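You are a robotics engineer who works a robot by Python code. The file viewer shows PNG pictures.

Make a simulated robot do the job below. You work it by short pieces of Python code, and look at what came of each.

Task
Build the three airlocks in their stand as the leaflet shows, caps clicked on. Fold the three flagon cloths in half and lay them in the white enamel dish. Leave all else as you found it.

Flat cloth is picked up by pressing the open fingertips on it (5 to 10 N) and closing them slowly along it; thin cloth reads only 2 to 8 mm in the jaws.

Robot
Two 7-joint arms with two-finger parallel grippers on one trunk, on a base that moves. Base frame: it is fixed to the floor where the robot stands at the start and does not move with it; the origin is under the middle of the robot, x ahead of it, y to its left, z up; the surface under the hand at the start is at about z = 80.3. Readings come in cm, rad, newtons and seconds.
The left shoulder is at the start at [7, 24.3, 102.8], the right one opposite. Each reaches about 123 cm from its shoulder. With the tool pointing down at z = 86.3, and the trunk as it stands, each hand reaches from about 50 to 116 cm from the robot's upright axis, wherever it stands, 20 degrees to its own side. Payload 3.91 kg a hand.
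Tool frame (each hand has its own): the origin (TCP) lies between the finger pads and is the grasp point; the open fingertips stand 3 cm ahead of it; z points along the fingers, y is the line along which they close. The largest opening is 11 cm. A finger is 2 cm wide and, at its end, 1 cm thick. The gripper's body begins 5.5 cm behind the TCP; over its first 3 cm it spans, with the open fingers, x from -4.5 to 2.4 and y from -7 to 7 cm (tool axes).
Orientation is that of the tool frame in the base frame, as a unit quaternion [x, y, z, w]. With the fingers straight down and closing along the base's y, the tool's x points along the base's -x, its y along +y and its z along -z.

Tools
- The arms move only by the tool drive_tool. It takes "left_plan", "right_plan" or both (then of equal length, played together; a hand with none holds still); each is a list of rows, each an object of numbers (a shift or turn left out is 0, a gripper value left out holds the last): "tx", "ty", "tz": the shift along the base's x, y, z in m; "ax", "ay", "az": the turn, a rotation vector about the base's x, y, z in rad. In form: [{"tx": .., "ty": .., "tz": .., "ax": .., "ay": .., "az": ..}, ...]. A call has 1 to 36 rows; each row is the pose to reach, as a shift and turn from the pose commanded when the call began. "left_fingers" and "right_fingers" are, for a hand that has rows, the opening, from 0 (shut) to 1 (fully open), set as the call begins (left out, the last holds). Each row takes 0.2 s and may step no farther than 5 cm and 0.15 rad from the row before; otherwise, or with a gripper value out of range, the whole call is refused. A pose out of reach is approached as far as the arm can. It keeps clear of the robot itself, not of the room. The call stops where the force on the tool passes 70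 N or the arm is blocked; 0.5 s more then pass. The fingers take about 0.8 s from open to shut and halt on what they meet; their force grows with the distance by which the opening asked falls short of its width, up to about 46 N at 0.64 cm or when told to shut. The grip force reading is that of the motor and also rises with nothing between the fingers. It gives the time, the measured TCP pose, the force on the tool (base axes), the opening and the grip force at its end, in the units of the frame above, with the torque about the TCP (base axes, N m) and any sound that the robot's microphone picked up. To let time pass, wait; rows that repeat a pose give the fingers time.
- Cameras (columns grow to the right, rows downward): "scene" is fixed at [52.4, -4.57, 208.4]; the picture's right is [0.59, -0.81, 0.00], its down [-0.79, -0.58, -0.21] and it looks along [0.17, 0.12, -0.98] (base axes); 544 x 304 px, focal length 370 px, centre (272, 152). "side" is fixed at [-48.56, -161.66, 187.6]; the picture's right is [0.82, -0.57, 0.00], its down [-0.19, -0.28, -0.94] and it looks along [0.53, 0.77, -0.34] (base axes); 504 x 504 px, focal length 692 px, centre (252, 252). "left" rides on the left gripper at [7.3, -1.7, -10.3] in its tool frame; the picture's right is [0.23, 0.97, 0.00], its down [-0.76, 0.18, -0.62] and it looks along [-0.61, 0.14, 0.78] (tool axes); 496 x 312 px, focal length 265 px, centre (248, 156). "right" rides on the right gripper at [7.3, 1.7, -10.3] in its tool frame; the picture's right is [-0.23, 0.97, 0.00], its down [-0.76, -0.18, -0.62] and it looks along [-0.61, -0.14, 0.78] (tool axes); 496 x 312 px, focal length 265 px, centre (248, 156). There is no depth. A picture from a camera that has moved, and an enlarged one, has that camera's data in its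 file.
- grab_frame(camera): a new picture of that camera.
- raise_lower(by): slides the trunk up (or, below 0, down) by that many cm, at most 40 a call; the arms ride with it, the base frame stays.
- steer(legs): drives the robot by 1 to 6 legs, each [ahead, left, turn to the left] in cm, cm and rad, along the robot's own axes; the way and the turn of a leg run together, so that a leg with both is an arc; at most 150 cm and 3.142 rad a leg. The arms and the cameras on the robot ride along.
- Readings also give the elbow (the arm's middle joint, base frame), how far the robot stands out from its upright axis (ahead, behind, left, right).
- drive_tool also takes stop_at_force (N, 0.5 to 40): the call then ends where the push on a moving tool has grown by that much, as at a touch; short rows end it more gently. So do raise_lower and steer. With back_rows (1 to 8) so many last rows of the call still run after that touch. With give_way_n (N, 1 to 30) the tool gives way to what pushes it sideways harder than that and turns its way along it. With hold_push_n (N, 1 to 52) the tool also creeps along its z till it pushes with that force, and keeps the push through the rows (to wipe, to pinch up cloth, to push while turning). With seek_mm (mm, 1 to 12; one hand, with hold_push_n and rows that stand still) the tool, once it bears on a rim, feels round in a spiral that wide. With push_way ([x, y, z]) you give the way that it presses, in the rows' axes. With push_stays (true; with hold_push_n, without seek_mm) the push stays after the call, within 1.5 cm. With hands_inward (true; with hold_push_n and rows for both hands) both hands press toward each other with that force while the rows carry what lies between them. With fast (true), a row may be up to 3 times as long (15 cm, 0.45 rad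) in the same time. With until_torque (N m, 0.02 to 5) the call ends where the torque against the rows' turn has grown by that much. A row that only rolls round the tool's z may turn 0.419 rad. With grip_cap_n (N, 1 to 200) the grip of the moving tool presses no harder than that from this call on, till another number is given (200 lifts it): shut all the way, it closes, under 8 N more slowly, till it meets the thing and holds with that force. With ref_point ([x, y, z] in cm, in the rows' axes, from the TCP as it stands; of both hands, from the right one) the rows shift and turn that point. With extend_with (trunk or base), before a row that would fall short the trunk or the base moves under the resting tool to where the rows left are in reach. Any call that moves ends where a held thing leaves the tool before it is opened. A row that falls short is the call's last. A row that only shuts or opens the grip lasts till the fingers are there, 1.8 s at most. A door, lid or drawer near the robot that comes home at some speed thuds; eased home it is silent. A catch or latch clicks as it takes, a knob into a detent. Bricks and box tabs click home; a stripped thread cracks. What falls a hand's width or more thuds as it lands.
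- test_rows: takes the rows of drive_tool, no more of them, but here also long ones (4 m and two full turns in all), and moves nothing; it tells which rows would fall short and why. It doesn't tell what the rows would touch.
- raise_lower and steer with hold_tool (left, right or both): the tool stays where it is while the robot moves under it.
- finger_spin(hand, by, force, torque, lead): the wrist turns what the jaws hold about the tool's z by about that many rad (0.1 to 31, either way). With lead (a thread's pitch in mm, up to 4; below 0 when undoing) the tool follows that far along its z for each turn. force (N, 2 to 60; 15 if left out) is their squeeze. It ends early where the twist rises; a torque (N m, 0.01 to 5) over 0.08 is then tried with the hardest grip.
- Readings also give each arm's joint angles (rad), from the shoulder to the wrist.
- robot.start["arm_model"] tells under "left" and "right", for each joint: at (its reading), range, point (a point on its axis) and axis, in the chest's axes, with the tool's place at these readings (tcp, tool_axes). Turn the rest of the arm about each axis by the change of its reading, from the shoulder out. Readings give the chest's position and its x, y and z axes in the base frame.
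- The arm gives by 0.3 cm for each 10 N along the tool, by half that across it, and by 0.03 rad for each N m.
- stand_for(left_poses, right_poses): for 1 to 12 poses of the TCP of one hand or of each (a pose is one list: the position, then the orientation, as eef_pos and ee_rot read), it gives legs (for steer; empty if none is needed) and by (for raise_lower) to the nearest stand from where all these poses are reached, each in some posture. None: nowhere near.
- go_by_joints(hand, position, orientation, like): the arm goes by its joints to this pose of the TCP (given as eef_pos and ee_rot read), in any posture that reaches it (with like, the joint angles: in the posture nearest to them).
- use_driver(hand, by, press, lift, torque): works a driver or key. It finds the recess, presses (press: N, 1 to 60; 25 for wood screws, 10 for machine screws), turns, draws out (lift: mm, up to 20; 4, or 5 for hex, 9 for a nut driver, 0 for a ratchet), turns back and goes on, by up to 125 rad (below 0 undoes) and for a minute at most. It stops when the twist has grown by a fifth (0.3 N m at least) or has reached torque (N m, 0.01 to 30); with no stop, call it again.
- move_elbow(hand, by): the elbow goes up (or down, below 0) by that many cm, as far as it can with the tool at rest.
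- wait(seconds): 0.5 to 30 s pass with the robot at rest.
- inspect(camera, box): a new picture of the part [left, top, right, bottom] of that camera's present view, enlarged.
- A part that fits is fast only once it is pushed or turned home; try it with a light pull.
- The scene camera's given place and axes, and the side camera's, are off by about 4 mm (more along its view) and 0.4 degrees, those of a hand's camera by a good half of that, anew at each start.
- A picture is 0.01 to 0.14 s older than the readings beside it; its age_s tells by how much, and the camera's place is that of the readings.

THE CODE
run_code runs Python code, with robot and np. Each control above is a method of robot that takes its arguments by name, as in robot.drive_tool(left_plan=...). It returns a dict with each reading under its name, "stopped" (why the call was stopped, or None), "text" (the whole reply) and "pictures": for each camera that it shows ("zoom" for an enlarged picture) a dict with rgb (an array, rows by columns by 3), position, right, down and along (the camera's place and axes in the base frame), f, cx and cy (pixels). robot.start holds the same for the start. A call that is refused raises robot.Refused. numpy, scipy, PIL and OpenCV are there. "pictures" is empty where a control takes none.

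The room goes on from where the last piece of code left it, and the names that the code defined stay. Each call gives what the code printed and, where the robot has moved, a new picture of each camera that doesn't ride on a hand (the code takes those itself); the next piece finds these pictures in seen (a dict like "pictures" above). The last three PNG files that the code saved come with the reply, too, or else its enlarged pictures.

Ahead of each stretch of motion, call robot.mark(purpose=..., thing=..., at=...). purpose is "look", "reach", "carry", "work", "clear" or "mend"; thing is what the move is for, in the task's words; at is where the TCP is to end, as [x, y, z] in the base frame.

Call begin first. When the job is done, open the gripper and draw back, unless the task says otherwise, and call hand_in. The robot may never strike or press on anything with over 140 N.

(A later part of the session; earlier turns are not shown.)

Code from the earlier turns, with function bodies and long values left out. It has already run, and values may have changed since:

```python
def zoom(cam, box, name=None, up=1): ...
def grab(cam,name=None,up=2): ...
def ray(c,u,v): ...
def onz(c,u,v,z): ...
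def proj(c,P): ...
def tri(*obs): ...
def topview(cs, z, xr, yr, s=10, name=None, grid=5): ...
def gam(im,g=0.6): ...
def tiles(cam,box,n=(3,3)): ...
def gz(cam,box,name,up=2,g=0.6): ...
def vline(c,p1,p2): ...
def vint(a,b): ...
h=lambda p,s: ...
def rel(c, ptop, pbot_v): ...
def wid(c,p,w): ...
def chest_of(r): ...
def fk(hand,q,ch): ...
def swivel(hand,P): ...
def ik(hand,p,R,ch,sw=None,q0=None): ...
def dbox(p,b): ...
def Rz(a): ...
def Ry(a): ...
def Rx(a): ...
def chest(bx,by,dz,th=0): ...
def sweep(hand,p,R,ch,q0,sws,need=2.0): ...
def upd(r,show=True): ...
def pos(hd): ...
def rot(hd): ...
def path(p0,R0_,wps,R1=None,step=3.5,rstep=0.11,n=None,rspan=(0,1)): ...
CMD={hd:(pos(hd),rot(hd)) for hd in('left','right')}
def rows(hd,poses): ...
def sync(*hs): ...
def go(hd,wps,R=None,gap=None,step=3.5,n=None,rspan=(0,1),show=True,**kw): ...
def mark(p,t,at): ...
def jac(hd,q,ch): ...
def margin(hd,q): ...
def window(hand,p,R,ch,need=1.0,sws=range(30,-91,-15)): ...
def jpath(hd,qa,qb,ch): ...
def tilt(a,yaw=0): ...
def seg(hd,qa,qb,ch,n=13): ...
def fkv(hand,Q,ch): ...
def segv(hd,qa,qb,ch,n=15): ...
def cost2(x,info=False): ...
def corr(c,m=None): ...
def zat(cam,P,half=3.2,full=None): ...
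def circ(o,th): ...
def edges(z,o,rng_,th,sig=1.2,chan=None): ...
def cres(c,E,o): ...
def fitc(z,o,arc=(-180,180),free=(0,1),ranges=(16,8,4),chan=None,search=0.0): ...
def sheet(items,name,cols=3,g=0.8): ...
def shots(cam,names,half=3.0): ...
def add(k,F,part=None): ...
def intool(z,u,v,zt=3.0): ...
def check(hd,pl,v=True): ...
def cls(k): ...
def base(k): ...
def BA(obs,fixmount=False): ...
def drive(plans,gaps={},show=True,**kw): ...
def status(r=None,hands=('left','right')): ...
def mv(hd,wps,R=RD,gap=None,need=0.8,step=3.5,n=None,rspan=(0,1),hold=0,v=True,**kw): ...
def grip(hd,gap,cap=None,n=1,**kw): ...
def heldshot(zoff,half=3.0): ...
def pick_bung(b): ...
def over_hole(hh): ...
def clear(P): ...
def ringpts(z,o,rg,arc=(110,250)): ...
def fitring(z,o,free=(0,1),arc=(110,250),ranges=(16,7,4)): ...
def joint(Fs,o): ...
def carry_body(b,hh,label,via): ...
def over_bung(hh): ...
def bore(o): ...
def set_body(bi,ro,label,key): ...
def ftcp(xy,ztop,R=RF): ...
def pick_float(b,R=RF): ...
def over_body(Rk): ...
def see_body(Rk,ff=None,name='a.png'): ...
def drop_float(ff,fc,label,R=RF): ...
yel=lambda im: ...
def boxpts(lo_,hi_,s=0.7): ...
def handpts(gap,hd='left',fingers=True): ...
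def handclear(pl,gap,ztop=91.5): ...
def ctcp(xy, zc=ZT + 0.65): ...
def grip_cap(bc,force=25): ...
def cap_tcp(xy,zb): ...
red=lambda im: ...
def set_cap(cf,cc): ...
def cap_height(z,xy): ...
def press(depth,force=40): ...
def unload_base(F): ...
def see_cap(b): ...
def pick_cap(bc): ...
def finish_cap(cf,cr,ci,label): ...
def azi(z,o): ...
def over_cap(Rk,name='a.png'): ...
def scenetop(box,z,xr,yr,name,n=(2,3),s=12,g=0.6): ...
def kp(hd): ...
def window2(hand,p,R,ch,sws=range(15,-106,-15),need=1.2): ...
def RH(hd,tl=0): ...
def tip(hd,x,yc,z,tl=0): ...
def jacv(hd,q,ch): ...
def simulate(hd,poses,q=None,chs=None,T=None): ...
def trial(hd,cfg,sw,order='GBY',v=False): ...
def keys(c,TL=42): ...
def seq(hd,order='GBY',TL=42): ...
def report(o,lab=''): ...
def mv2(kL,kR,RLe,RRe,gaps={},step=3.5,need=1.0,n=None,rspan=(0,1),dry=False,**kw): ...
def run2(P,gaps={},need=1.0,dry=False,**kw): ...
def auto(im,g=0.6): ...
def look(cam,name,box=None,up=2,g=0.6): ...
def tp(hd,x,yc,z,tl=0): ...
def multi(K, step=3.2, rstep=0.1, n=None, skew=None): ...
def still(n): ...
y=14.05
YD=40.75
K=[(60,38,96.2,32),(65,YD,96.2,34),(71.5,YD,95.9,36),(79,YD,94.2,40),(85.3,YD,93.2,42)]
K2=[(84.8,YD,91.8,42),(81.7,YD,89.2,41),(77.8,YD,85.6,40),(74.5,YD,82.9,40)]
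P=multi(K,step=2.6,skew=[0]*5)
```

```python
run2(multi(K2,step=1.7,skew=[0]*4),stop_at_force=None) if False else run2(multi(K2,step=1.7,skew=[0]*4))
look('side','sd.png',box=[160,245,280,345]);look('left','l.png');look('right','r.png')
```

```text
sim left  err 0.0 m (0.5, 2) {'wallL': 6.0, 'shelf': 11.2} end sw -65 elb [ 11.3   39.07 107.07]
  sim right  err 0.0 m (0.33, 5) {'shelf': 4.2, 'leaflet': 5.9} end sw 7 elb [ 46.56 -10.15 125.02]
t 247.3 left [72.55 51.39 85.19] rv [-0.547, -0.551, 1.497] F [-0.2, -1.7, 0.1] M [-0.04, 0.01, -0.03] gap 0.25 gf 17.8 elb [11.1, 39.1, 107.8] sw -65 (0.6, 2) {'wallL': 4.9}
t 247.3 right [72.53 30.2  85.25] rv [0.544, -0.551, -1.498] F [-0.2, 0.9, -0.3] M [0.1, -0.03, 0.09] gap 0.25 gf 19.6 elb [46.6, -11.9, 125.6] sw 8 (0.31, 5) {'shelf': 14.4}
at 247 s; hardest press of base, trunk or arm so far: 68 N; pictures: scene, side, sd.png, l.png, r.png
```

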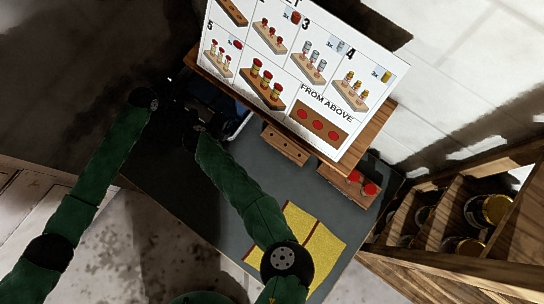

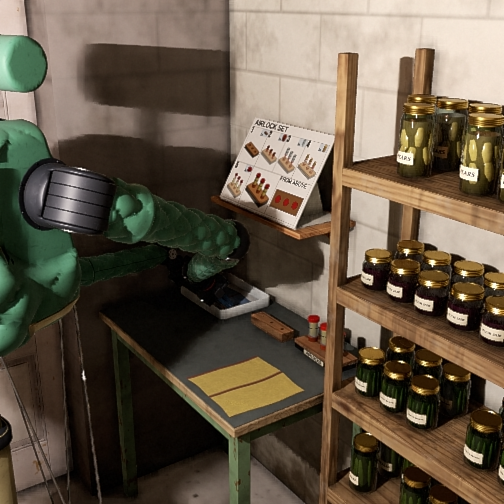

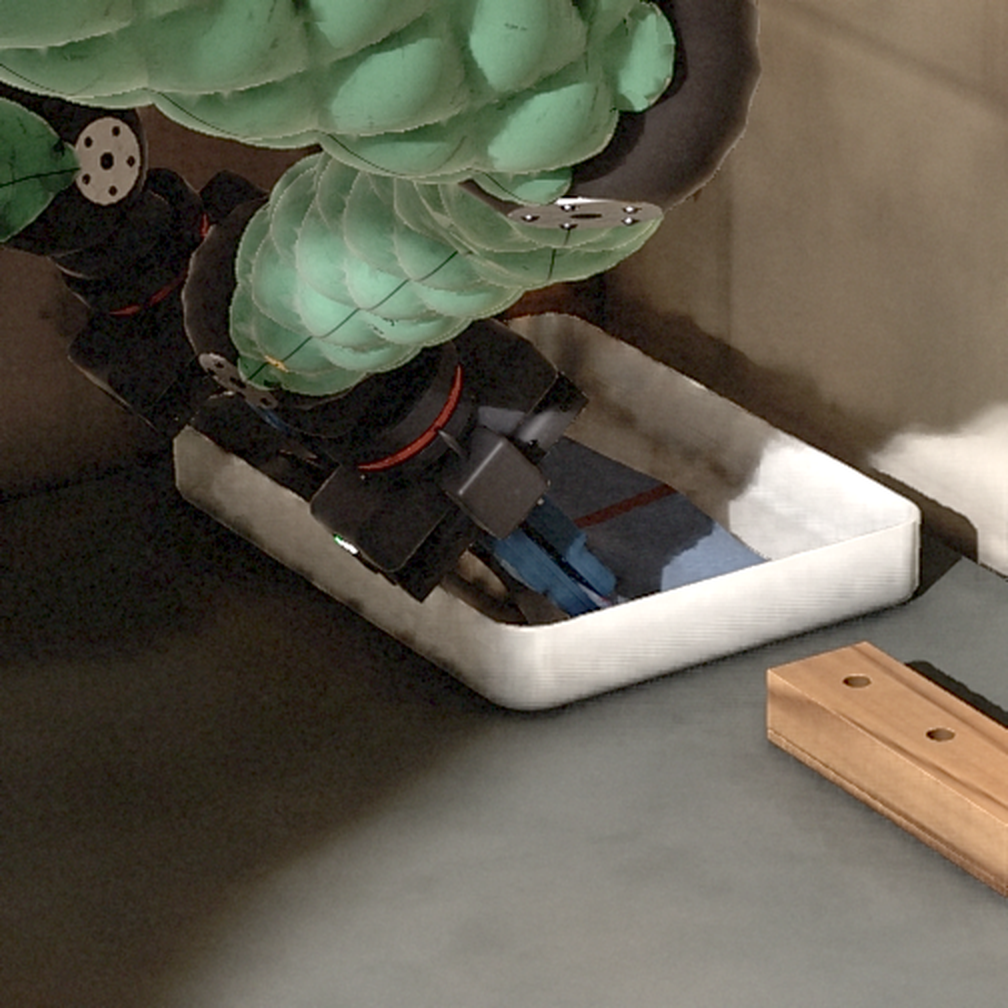

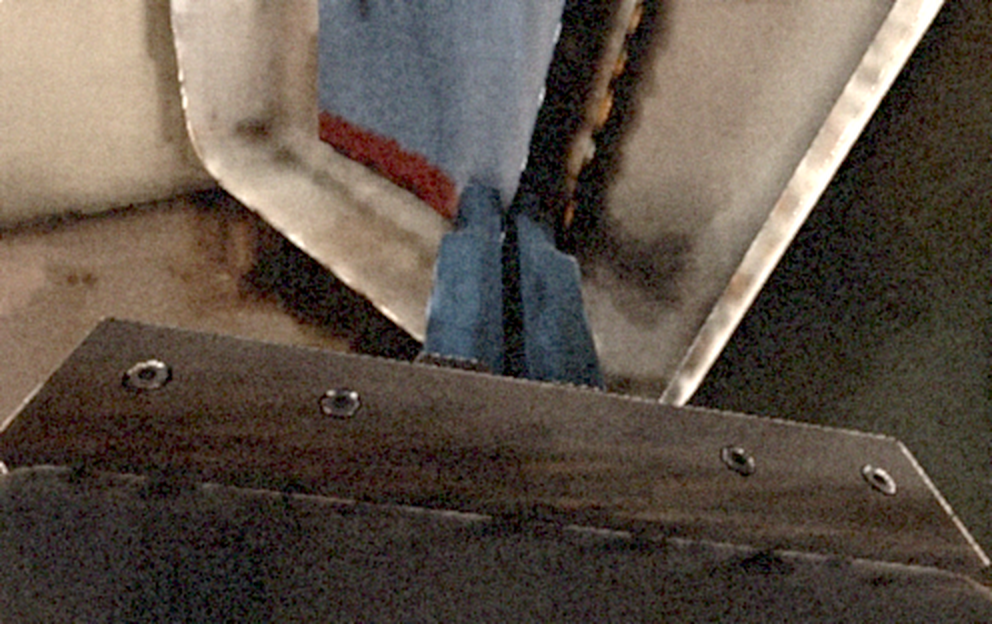

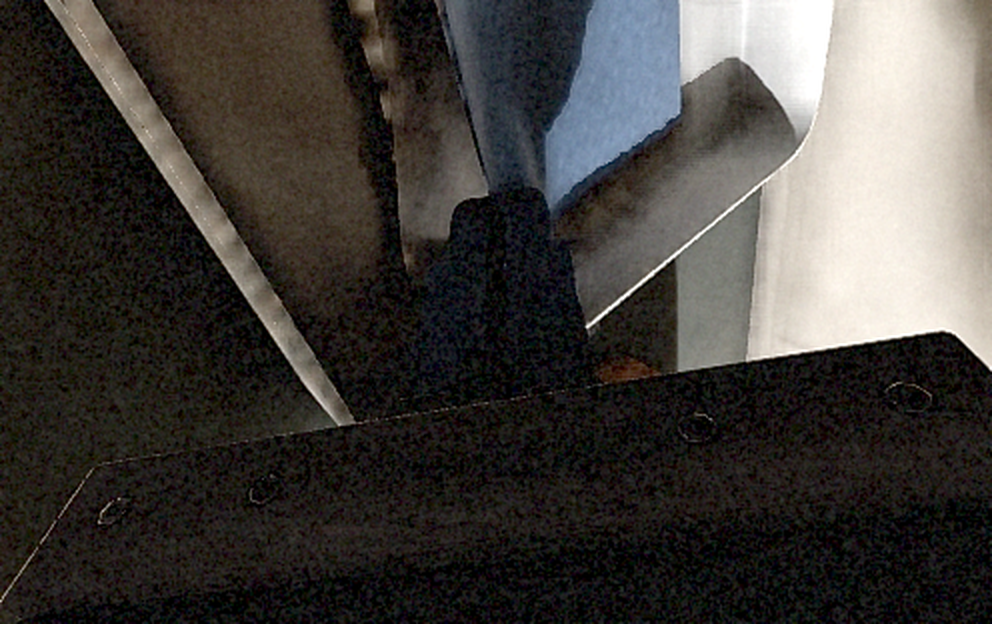

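```python
KC=[(72.7,YD,84.8,40),(69.6,YD,90,35)]
mark('clear','blue flagon cloth',tip('left',*KC[-1])[0])
drive(still(2),{'left':2.2,'right':2.2})
run2(multi(KC,step=2,skew=[0]*2))
look('side','sd.png',box=[170,245,290,345]);look('left','l.png');look('right','r.png')
y=-13.9
KY=[(62,30,91,24),(54,5,90,12),(51.6,y+2,85.5,3),(51.2,y,82.6,0),(51.2,y,81.3,0)]
P=multi(KY,step=3.6);print(len(P['left']));run2(P,dry=True)
```

```text
t 248.2 left [72.61 51.4  85.23] rv [-0.547, -0.551, 1.5] F [-0.4, 0.1, 0.1] M [-0.02, -0.02, -0.02] gap 2.16 gf 0.0 elb [11.2, 39.1, 107.9] sw -65 (0.6, 2) {'wallL': 4.8}
t 248.2 right [72.53 30.15 85.26] rv [0.544, -0.551, -1.498] F [0.0, -0.9, -0.1] M [0.09, -0.01, 0.09] gap 2.16 gf 0.1 elb [46.6, -11.9, 125.6] sw 8 (0.31, 5) {'shelf': 14.5}
  sim left  err 0.0 m (0.61, 2) {'wallL': 6.0, 'table': 16.2} end sw -62 elb [  6.98  41.95 105.93]
  sim right  err 0.0 m (0.33, 5) {'shelf': 13.1, 'leaflet': 14.6} end sw 6 elb [ 49.36 -13.65 129.45]
t 250.3 left [67.82 51.34 92.48] rv [-0.477, -0.475, 1.522] F [-0.4, -0.5, 0.1] M [0.05, -0.03, 0.03] gap 2.16 gf 0.0 elb [6.6, 42.2, 106.6] sw -62 (0.69, 2) {'wallL': 5.0}
t 250.3 right [67.88 30.14 92.5 ] rv [0.482, -0.477, -1.521] F [-0.1, -0.5, 0.1] M [0.06, -0.01, 0.04] gap 2.16 gf 0.0 elb [49.3, -15.6, 129.6] sw 6 (0.41, 5) {'shelf': 13.3}
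22
  sim left  err 0.0 m (0.3, 6) {'wallL': 7.2, 'shelf': 16.2} end sw -57 elb [ 11.31  25.85 102.68]
  sim right  err 0.0 m (0.45, 5) {'rack': 8.7, 'bracket': 12.6} end sw 22 elb [ 40.54 -61.13 135.07]
at 250 s; hardest press of base, trunk or arm so far: 68 N; pictures: scene, side, sd.png, l.png, r.png
```

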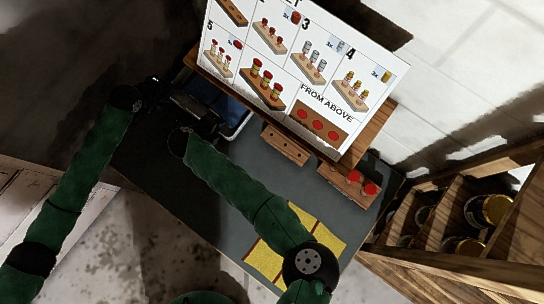

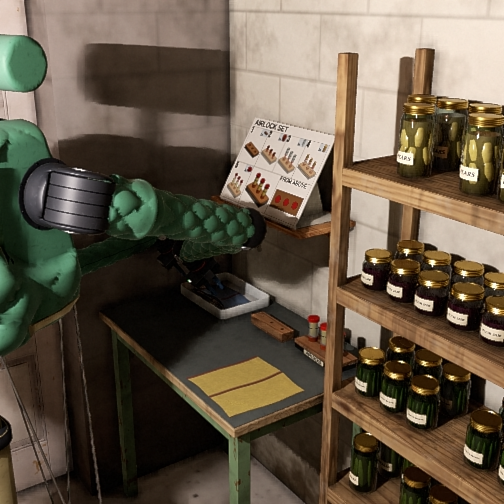

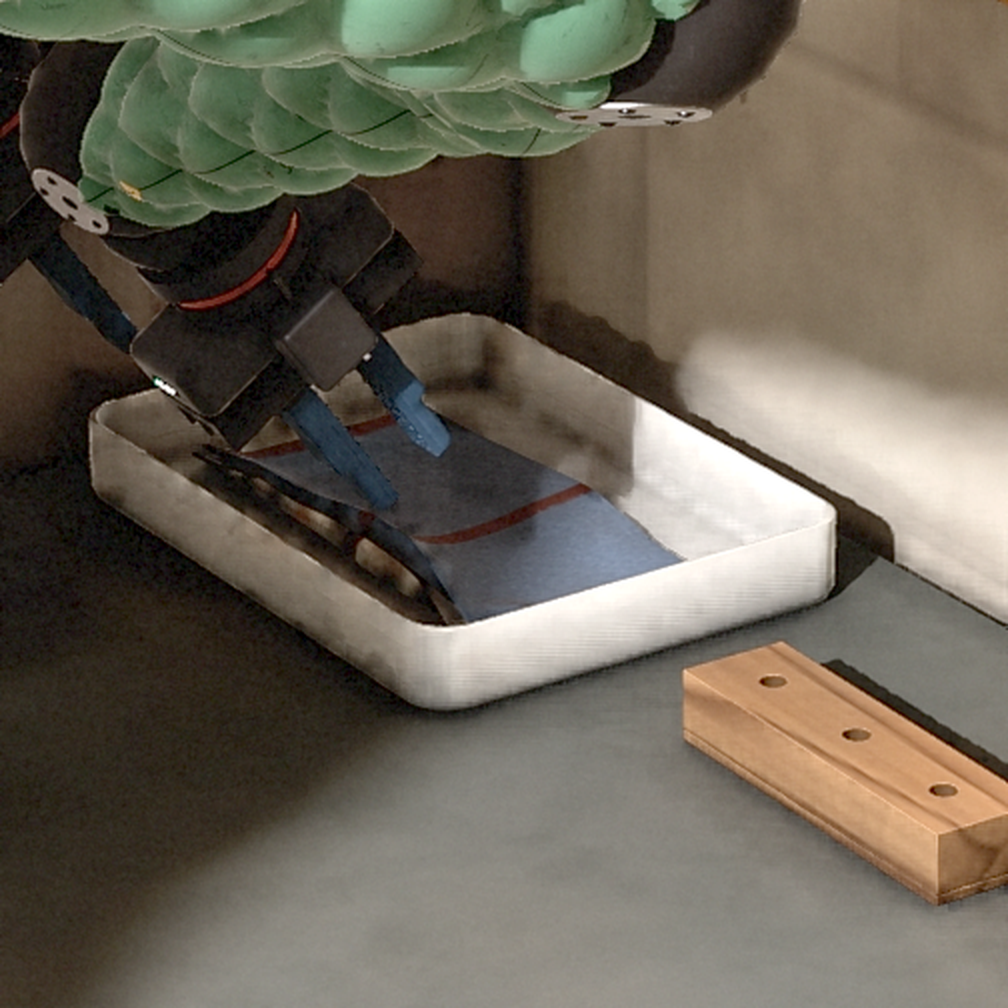

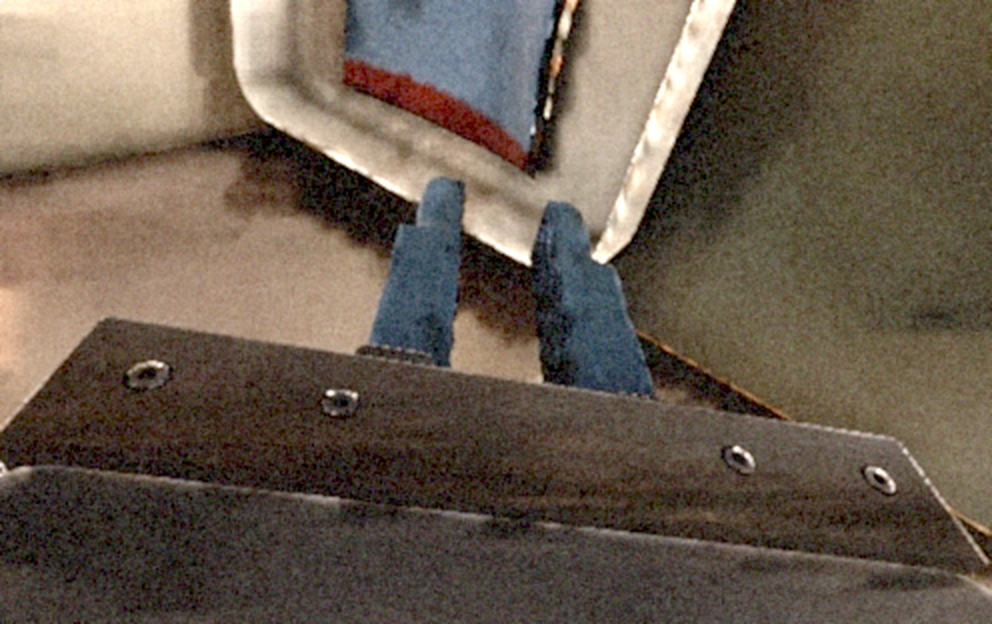

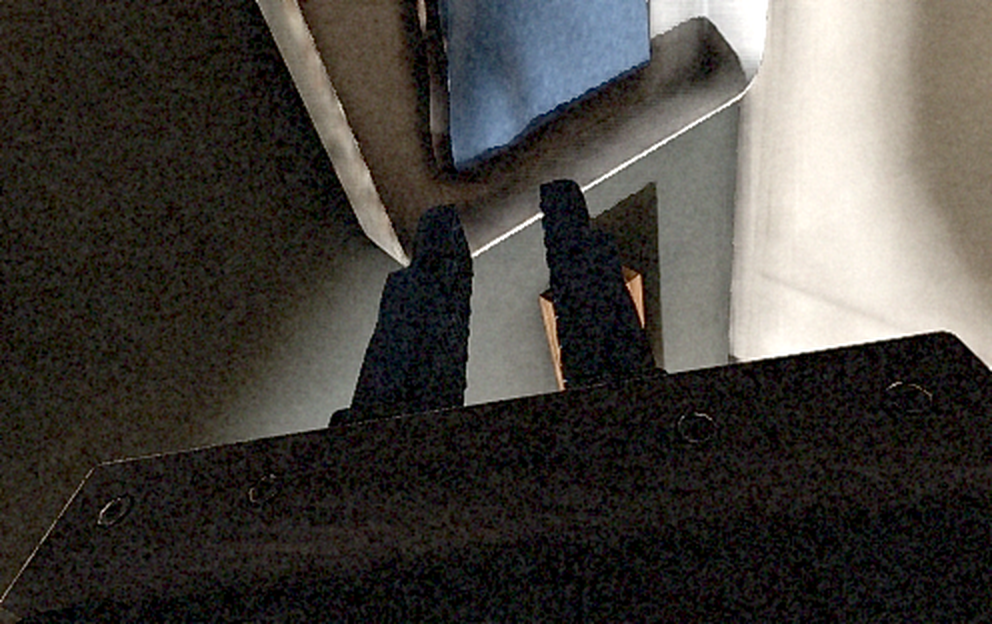

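```python
KY=[(62,30,91,24),(54,5,90,12),(51.6,y+2,85.5,3),(51.2,y,82.6,0),(51.2,y,81.1,0)]
mark('reach','yellow flagon cloth',tp('left',*KY[-1])[0])
run2(multi(KY,step=3.5),{'left':4.2,'right':4.2})
zl=look('left','l.png');zr=look('right','r.png');look('side','sd.png',box=[175,310,315,430])
```

```text
sim left  err 0.0 m (0.3, 6) {'wallL': 7.2, 'shelf': 16.2} end sw -57 elb [ 11.27  25.81 102.65]
  sim right  err 0.0 m (0.45, 5) {'rack': 8.7, 'bracket': 12.6} end sw 22 elb [ 40.57 -61.05 134.97]
t 256.0 left [51.4  -3.26 84.07] rv [0.002, -0.002, 1.571] F [-0.4, -0.2, 0.2] M [0.02, -0.05, 0.0] gap 4.16 gf 0.1 elb [5.0, 17.2, 98.8] sw -77 (0.27, 6) {'table': 17.0}
t 256.0 right [ 50.96 -24.39  84.06] rv [-0.002, 0.004, -1.565] F [-0.2, -0.8, -0.1] M [0.12, -0.04, 0.0] gap 4.16 gf 0.1 elb [39.9, -62.0, 134.9] sw 22 (0.6, 3) {'rack': 12.7}
at 256 s; hardest press of base, trunk or arm so far: 68 N; pictures: scene, side, l.png, r.png, sd.png
```

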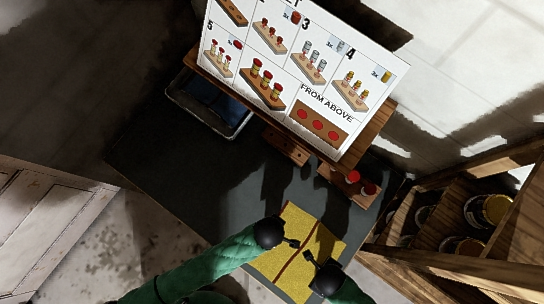

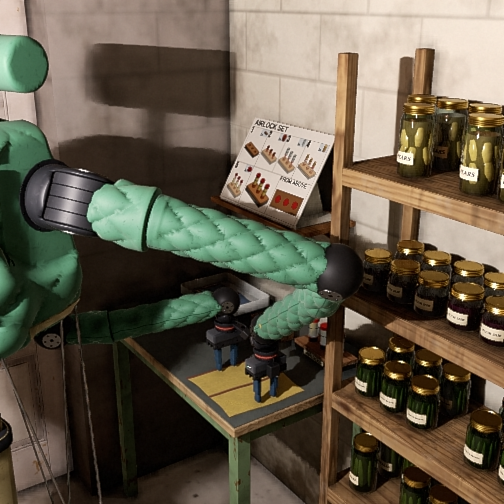

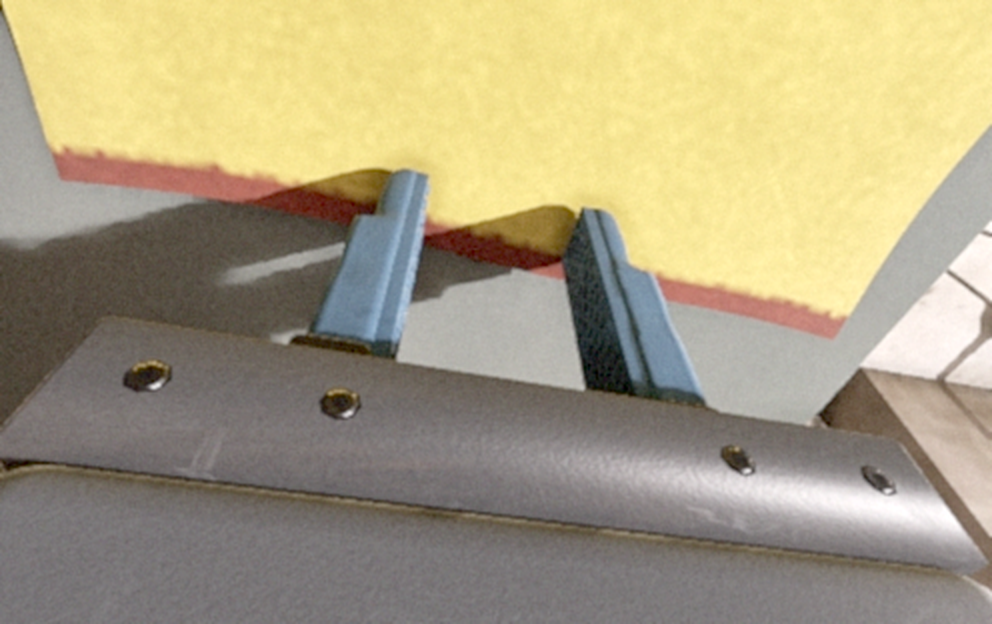

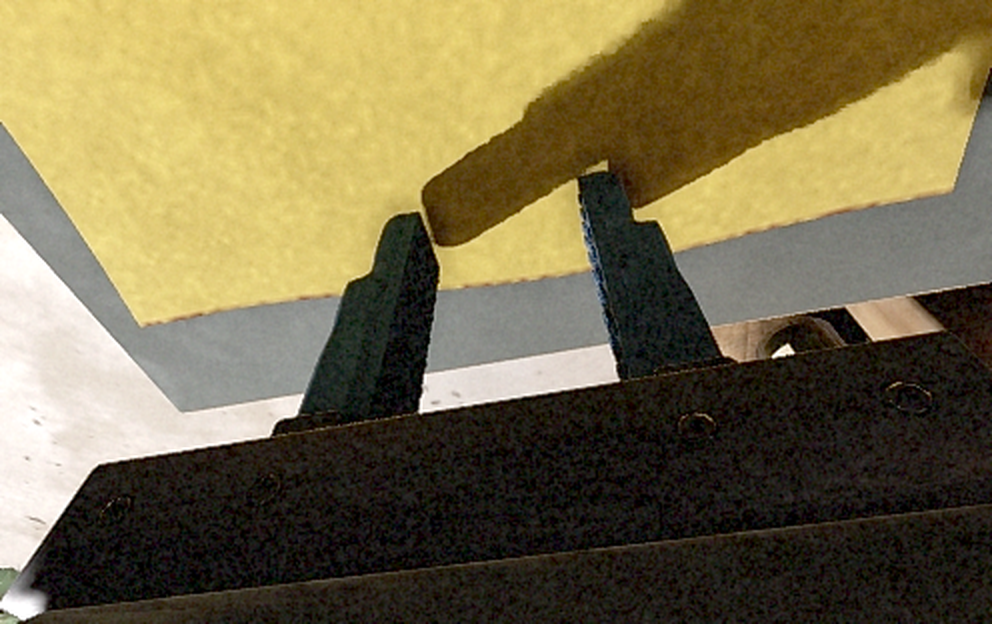

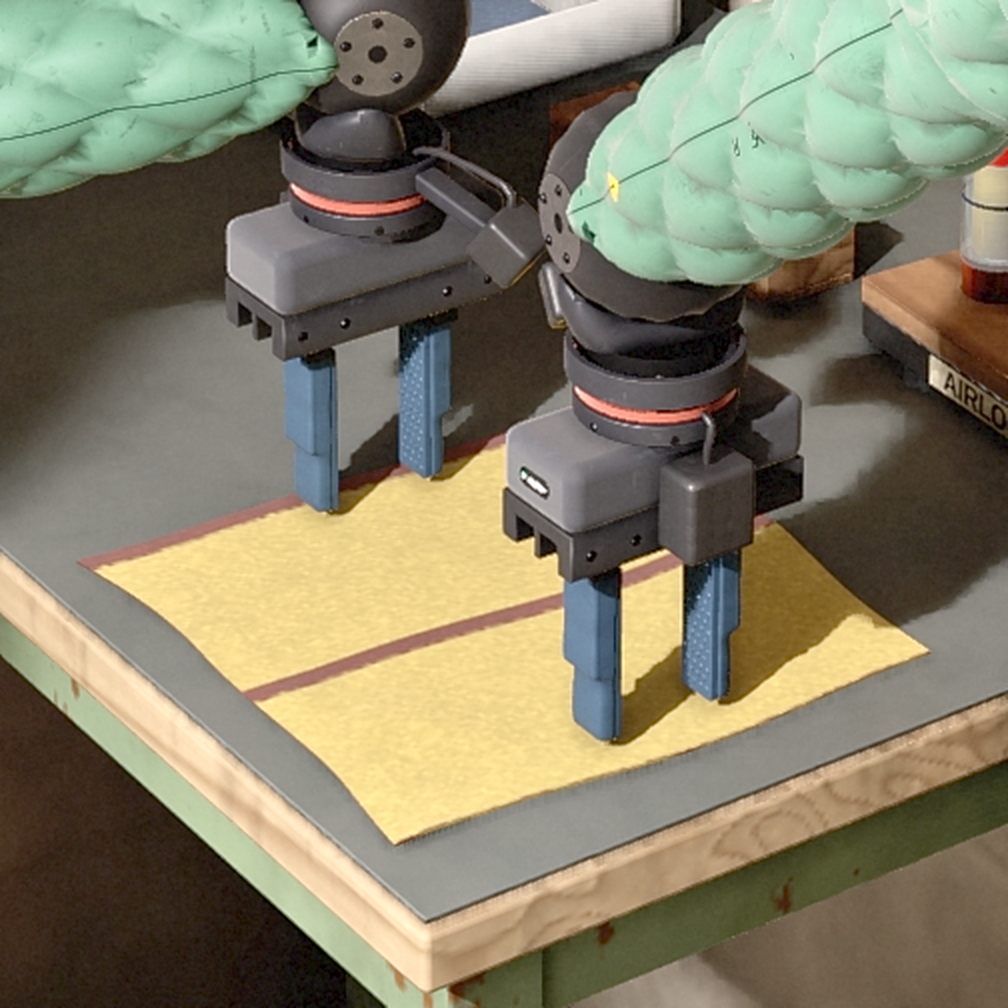

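```python
cl,cr=corr(zl),corr(zr)
a,b=onz(cl,60/2,179/2,80.55),onz(cl,833/2,338/2,80.55);print('left corners',a,b,(a+b)/2,pos('left'))
c,d=onz(cr,143/2,327/2,80.55),onz(cr,953/2,192/2,80.55);print('right corners',c,d,(c+d)/2,pos('right'))
```

```text
left corners [63.65 -1.45 80.55] [38.73 -0.86 80.55] [51.19 -1.15 80.55] [51.4  -3.26 84.07]
right corners [ 38.23 -25.81  80.55] [ 63.61 -26.4   80.55] [ 50.92 -26.1   80.55] [ 50.96 -24.39  84.06]
at 256 s; hardest press of base, trunk or arm so far: 68 N; pictures: none, as the robot has not moved
```

```python
mark('work','pinch up yellow flagon cloth',pos('left')-[0,0,0.6])
off={'left':np.array([0.15,0,0.3]),'right':np.array([0.03,0,0.3])}
drive({hd:[(CMD[hd][0]-off[hd],CMD[hd][1])]*6 for hd in('left','right')},hold_push_n=7)
drive(still(10),{'left':0,'right':0},hold_push_n=7,grip_cap_n=7.5)
look('left','l.png');look('right','r.png');look('side','sd.png',box=[175,310,315,430])
K=[(51.15,y+0.1,84,3),(51.4,y+0.2,90,15),(52.5,y+5,95,22),(54,y+25,96.5,27),(57,30,96.4,30),(61,38.5,96.4,33),(66,YD,96.4,34.5),(71.5,YD,96.2,36),(79,YD,94.6,40),(85.5,YD,93.6,42)]
P=multi(K,step=3,skew=[1,1]+[0]*8);print(len(P['left']))
for hd in P:
    o=simulate(hd,P[hd]);print(report(o,hd))
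    print([ (round(x[1]),round(min(x[3].values()),1),min(x[3],key=x[3].get)) for x in o[::3]])
```

```text
t 257.4 left [51.24 -3.26 83.52] rv [0.004, -0.004, 1.571] F [-0.3, 1.4, 7.4] M [0.07, -0.01, 0.0] gap 4.16 gf 0.0 elb [4.9, 17.2, 98.7] sw -77 (0.28, 6) {'table': 16.6}
t 257.4 right [ 50.92 -24.46  83.45] rv [0.0, 0.0, -1.565] F [-1.0, -1.4, 8.7] M [-0.03, -0.06, -0.01] gap 4.16 gf 0.0 elb [39.9, -61.8, 134.6] sw 22 (0.6, 3) {'rack': 12.7}
t 262.7 left [51.28 -3.3  83.52] rv [0.002, -0.004, 1.571] F [1.1, -1.2, 5.3] M [0.0, -0.15, 0.0] gap 0.0 gf 35.3 elb [4.9, 17.1, 98.7] sw -77 (0.28, 6) {'table': 16.6}
t 262.7 right [ 50.91 -24.38  83.45] rv [0.0, 0.0, -1.565] F [-1.7, -1.9, 8.7] M [0.04, 0.0, -0.02] gap 0.29 gf 9.8 elb [39.9, -61.8, 134.5] sw 22 (0.61, 3) {'rack': 12.8}
38
left err 0.0 m (0.3, 6) {'wallL': 4.6, 'shelf': 10.2} end sw -50 elb [ 22.    39.85 119.98]
[(-65, 18.0, 'table'), (-61, 21.0, 'table'), (-60, 23.4, 'bracket'), (-57, 22.2, 'bracket'), (-53, 24.2, 'shelf'), (-49, 21.4, 'wallL'), (-45, 16.9, 'wallL'), (-42, 11.6, 'wallL'), (-40, 6.4, 'wallL'), (-42, 4.7, 'wallL'), (-45, 6.0, 'wallL'), (-47, 6.0, 'wallL'), (-49, 6.0, 'wallL')]
right err 0.0 m (0.35, 4) {'shelf': 3.4, 'leaflet': 5.0} end sw 4 elb [ 46.82  -8.6  129.38]
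[(21, 12.6, 'rack'), (19, 14.8, 'rack'), (16, 18.0, 'rack'), (12, 18.1, 'rack'), (8, 14.7, 'rack'), (5, 11.2, 'rack'), (2, 9.3, 'rack'), (0, 9.5, 'rack'), (0, 13.9, 'bracket'), (1, 14.2, 'shelf'), (2, 8.5, 'shelf'), (4, 5.7, 'shelf'), (4, 3.8, 'shelf')]
at 263 s; hardest press of base, trunk or arm so far: 68 N; pictures: scene, side, l.png, r.png, sd.png
```

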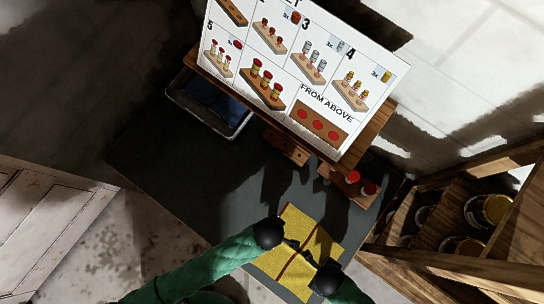

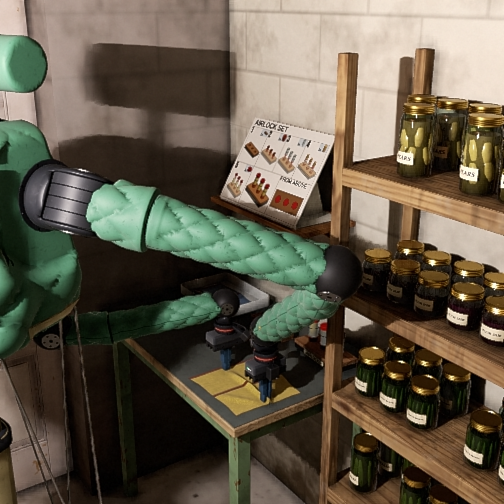

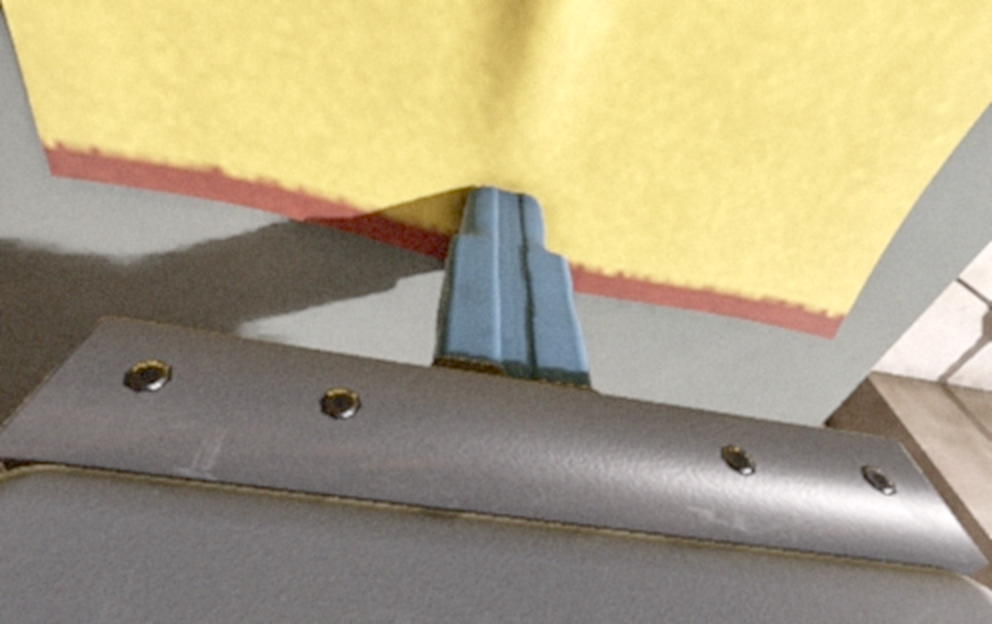

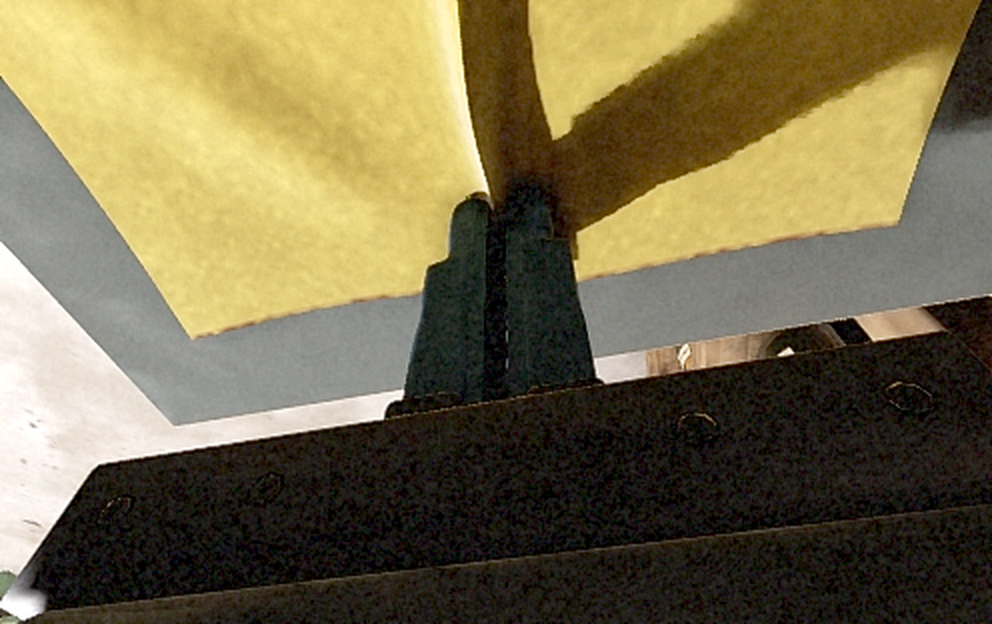

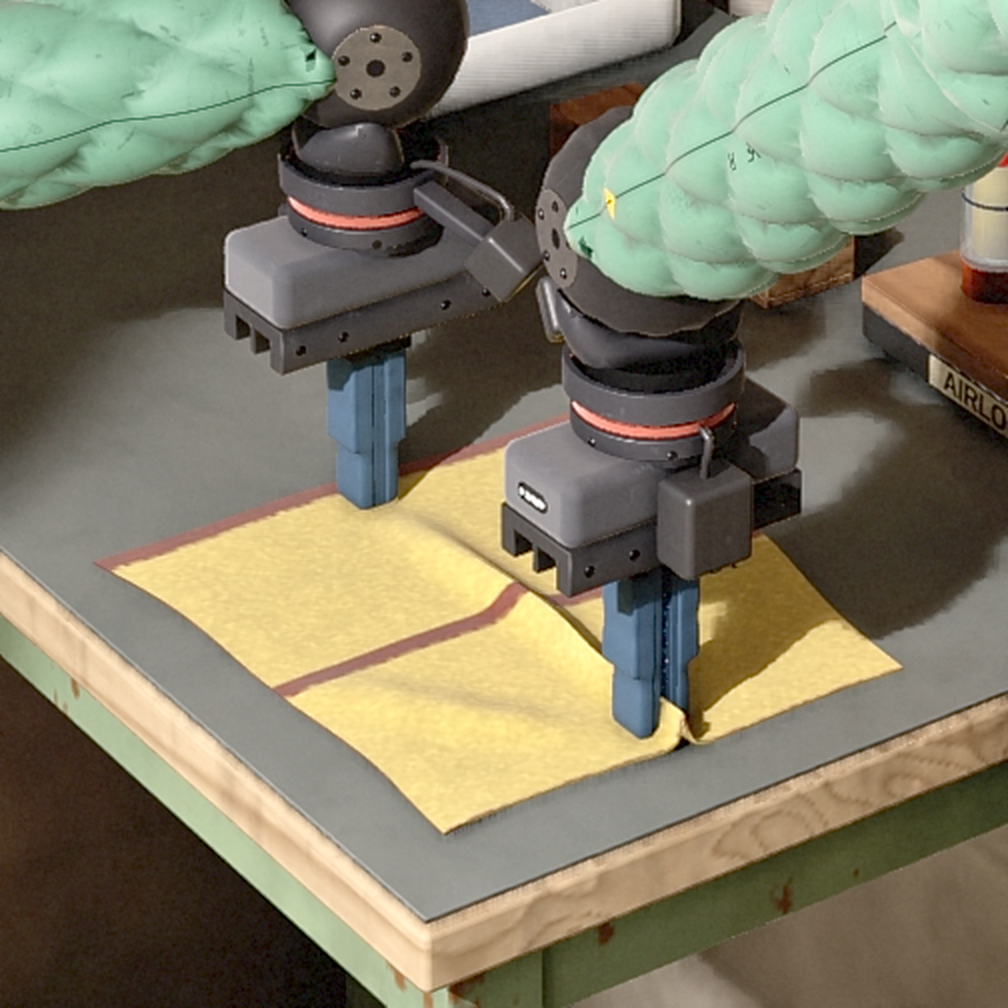

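```python
zl=look('left',None);cl=corr(zl)
a,b=onz(cl,50/2,174/2,80.55),onz(cl,834/2,338/2,80.55);print('left corners',a,b,(a+b)/2,pos('left'))
xm=float(np.clip((a[0]+b[0])/2,50.9,51.6))
p0,R0=CMD['left']
mark('mend','pinch yellow flagon cloth again with the left hand',[xm,p0[1]-0.2,83.5])
up=np.array([xm,p0[1]-0.2,84.25])
drive({'left':[(p0+[0,0,0.6],R0),(up,R0)]})
drive({'left':[(up,R0)]*2},{'left':4.2})
drive({'left':[(up-[0,0,0.45],R0)]*6},hold_push_n=8.5)
drive({'left':[CMD['left']]*10},{'left':0},hold_push_n=8.5,grip_cap_n=7.5)
look('left','l.png');look('right','r.png');look('side','sd.png',box=[175,310,315,430])
```

```text
left corners [63.37 -1.9  80.55] [39.16 -1.3  80.55] [51.27 -1.6  80.55] [51.28 -3.3  83.52]
t 263.5 left [51.21 -3.52 83.98] rv [0.004, -0.002, 1.571] F [-0.5, -0.1, 0.0] M [0.02, -0.06, -0.01] gap 0.0 gf 35.5 elb [4.9, 16.9, 98.7] sw -77 (0.27, 6) {'table': 16.9}
t 264.5 left [51.3  -3.44 84.24] rv [-0.002, -0.002, 1.571] F [-0.6, -0.1, 0.1] M [0.01, -0.07, 0.0] gap 4.18 gf 0.2 elb [4.9, 16.9, 98.7] sw -78 (0.27, 6) {'table': 17.1}
t 265.9 left [51.25 -3.49 83.52] rv [0.002, -0.009, 1.571] F [-1.4, 1.1, 7.3] M [0.15, 0.06, -0.01] gap 4.18 gf 0.1 elb [4.9, 16.8, 98.7] sw -78 (0.28, 6) {'table': 16.6}
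t 271.1 left [51.33 -3.54 83.51] rv [-0.002, -0.011, 1.568] F [0.3, -1.1, 8.6] M [0.05, -0.04, 0.0] gap 0.27 gf 10.8 elb [4.8, 16.8, 98.7] sw -78 (0.28, 2) {'table': 16.6}
at 271 s; hardest press of base, trunk or arm so far: 68 N; pictures: scene, side, l.png, r.png, sd.png
```

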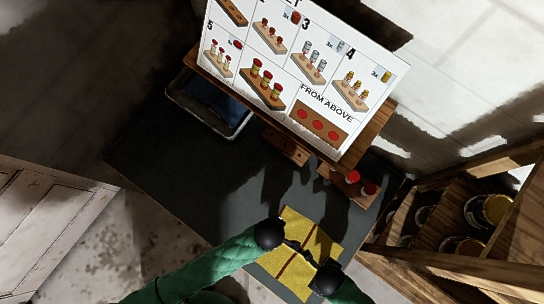

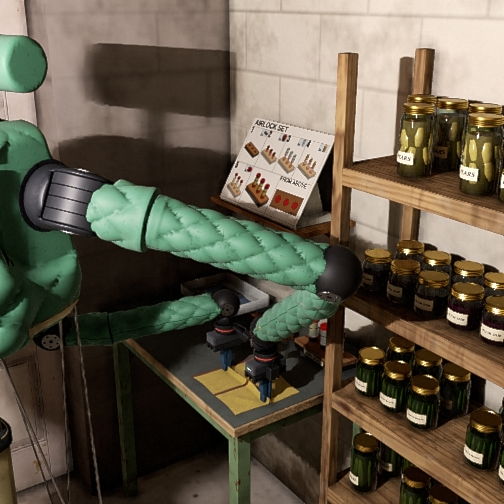

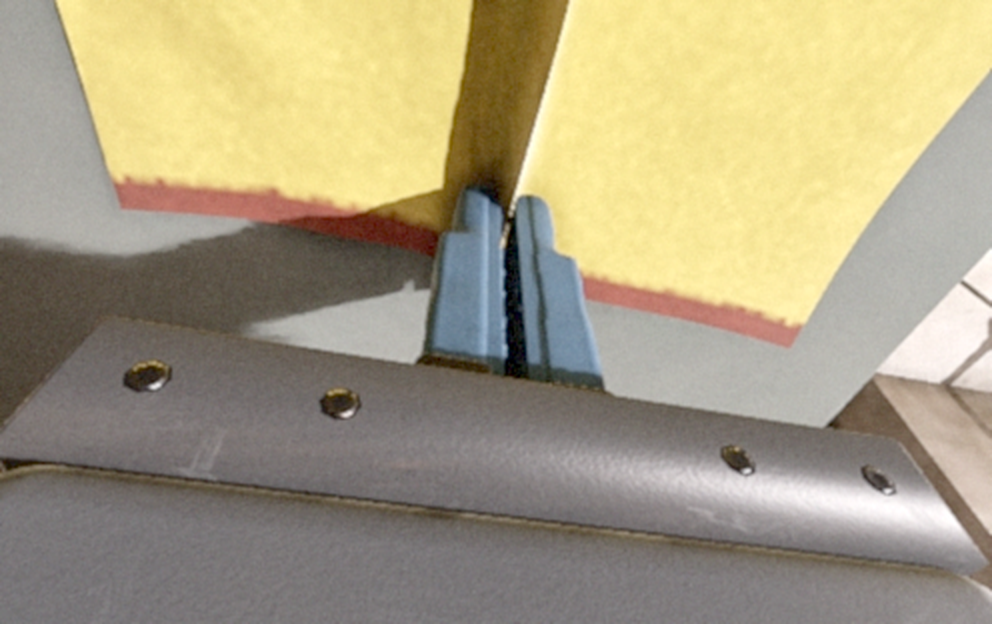

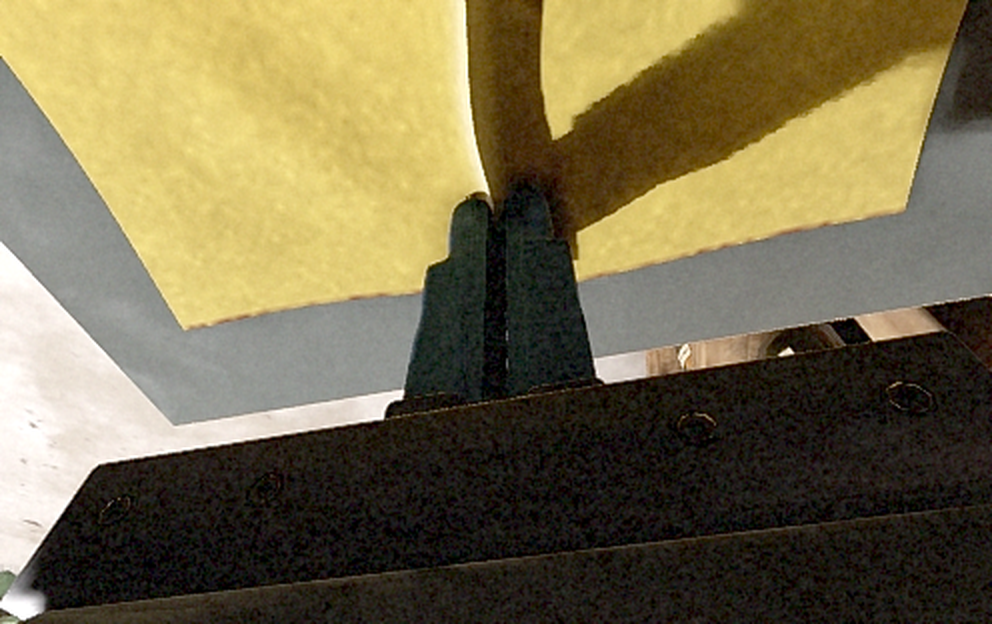

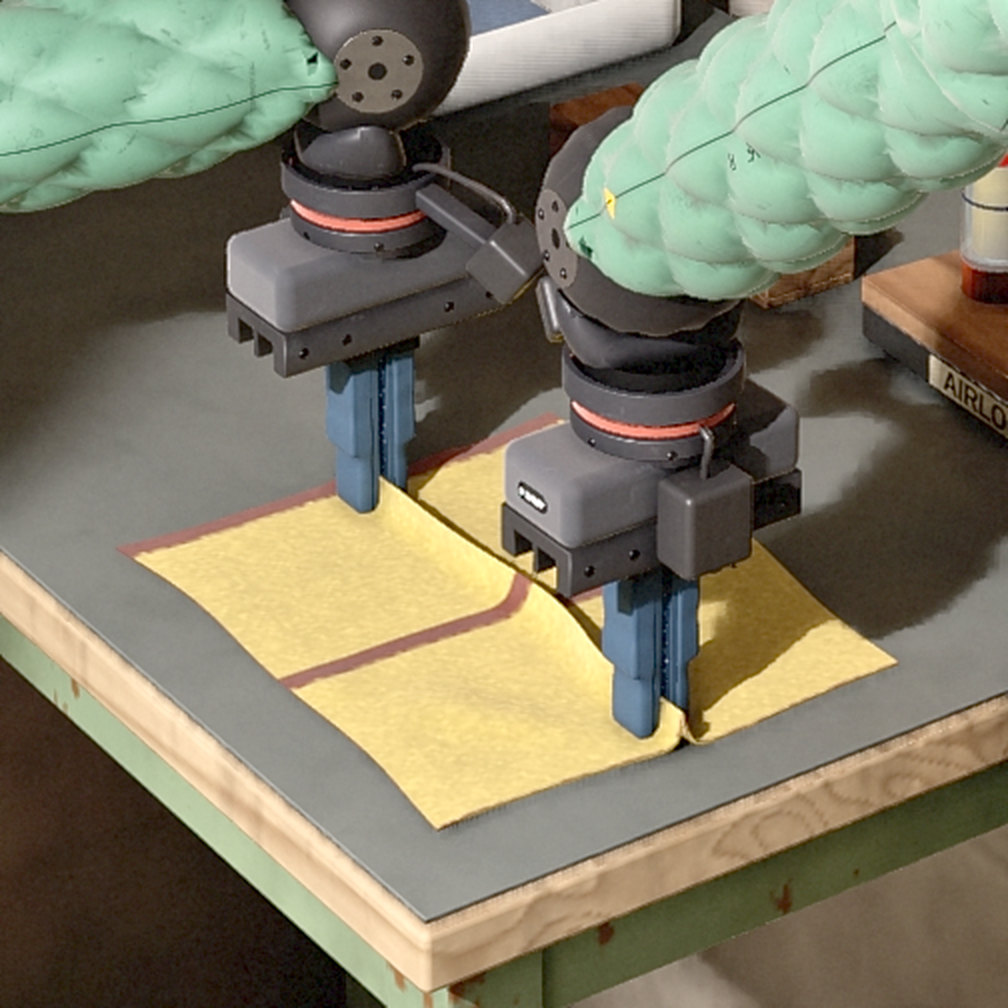

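```python
D=10.44;y=-13.96
K=[(51.15,y,84,3),(51.4,y+0.1,90,15),(52.5,y+5,95,22),(54,y+22,96.5,27),(56,22,96.4,29)]
drive(still(1),{'left':0,'right':0},grip_cap_n=20)
mark('work','fold yellow flagon cloth in half',tip('left',*K[-1])[0])
run2(multi(K,step=2.8,skew=[1,1,0,0,0]))
look('side','sd.png',box=[135,245,265,355]);look('left','l.png');look('right','r.png')
K=[(58,32,96.4,31),(61.5,39,96.4,33),(66,YD,96.4,34.5),(71.5,YD,96.2,36),(79,YD,94.6,40),(85.6,YD,93.6,42)]
P=multi(K,step=2.7,skew=[0]*6);print(len(P['left']));run2(P,dry=True)
```

```text
t 271.7 left [51.33 -3.54 83.51] rv [-0.002, -0.011, 1.568] F [-0.4, -0.9, 8.4] M [0.05, -0.03, 0.0] gap 0.25 gf 17.8 elb [4.8, 16.8, 98.7] sw -78 (0.28, 2) {'table': 16.6}
t 271.7 right [ 50.9  -24.38  83.46] rv [-0.002, 0.002, -1.565] F [-0.5, -1.4, 4.0] M [0.09, -0.04, -0.02] gap 0.23 gf 45.9 elb [39.9, -61.8, 134.5] sw 22 (0.61, 3) {'rack': 12.7}
  sim left  err 0.0 m (0.3, 6) {'wallL': 15.4, 'table': 17.9} end sw -44 elb [ -1.44  48.4  107.22]
  sim right  err 0.0 m (0.35, 4) {'rack': 9.0, 'bracket': 13.0} end sw 2 elb [ 51.22 -34.56 131.63]
t 277.2 left [54.47 32.44 98.6 ] rv [-0.39, -0.39, 1.531] F [-0.5, -0.2, 0.0] M [0.0, -0.02, -0.01] gap 0.25 gf 17.8 elb [-2.7, 39.6, 100.9] sw -61 (0.56, 6) {'wallL': 19.7}
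t 277.2 right [54.57 11.5  98.79] rv [0.395, -0.399, -1.541] F [-0.5, -0.8, -0.1] M [0.12, -0.04, 0.06] gap 0.25 gf 19.8 elb [50.7, -36.1, 131.2] sw 2 (0.38, 5) {'rack': 9.2}
20
  sim left  err 0.0 m (0.5, 2) {'wallL': 6.2, 'shelf': 10.0} end sw -66 elb [ 22.15  37.76 117.66]
  sim right  err 0.0 m (0.38, 5) {'shelf': 3.3, 'leaflet': 4.9} end sw 4 elb [ 47.34  -8.74 129.35]
at 278 s; hardest press of base, trunk or arm so far: 68 N; pictures: scene, side, sd.png, l.png, r.png
```

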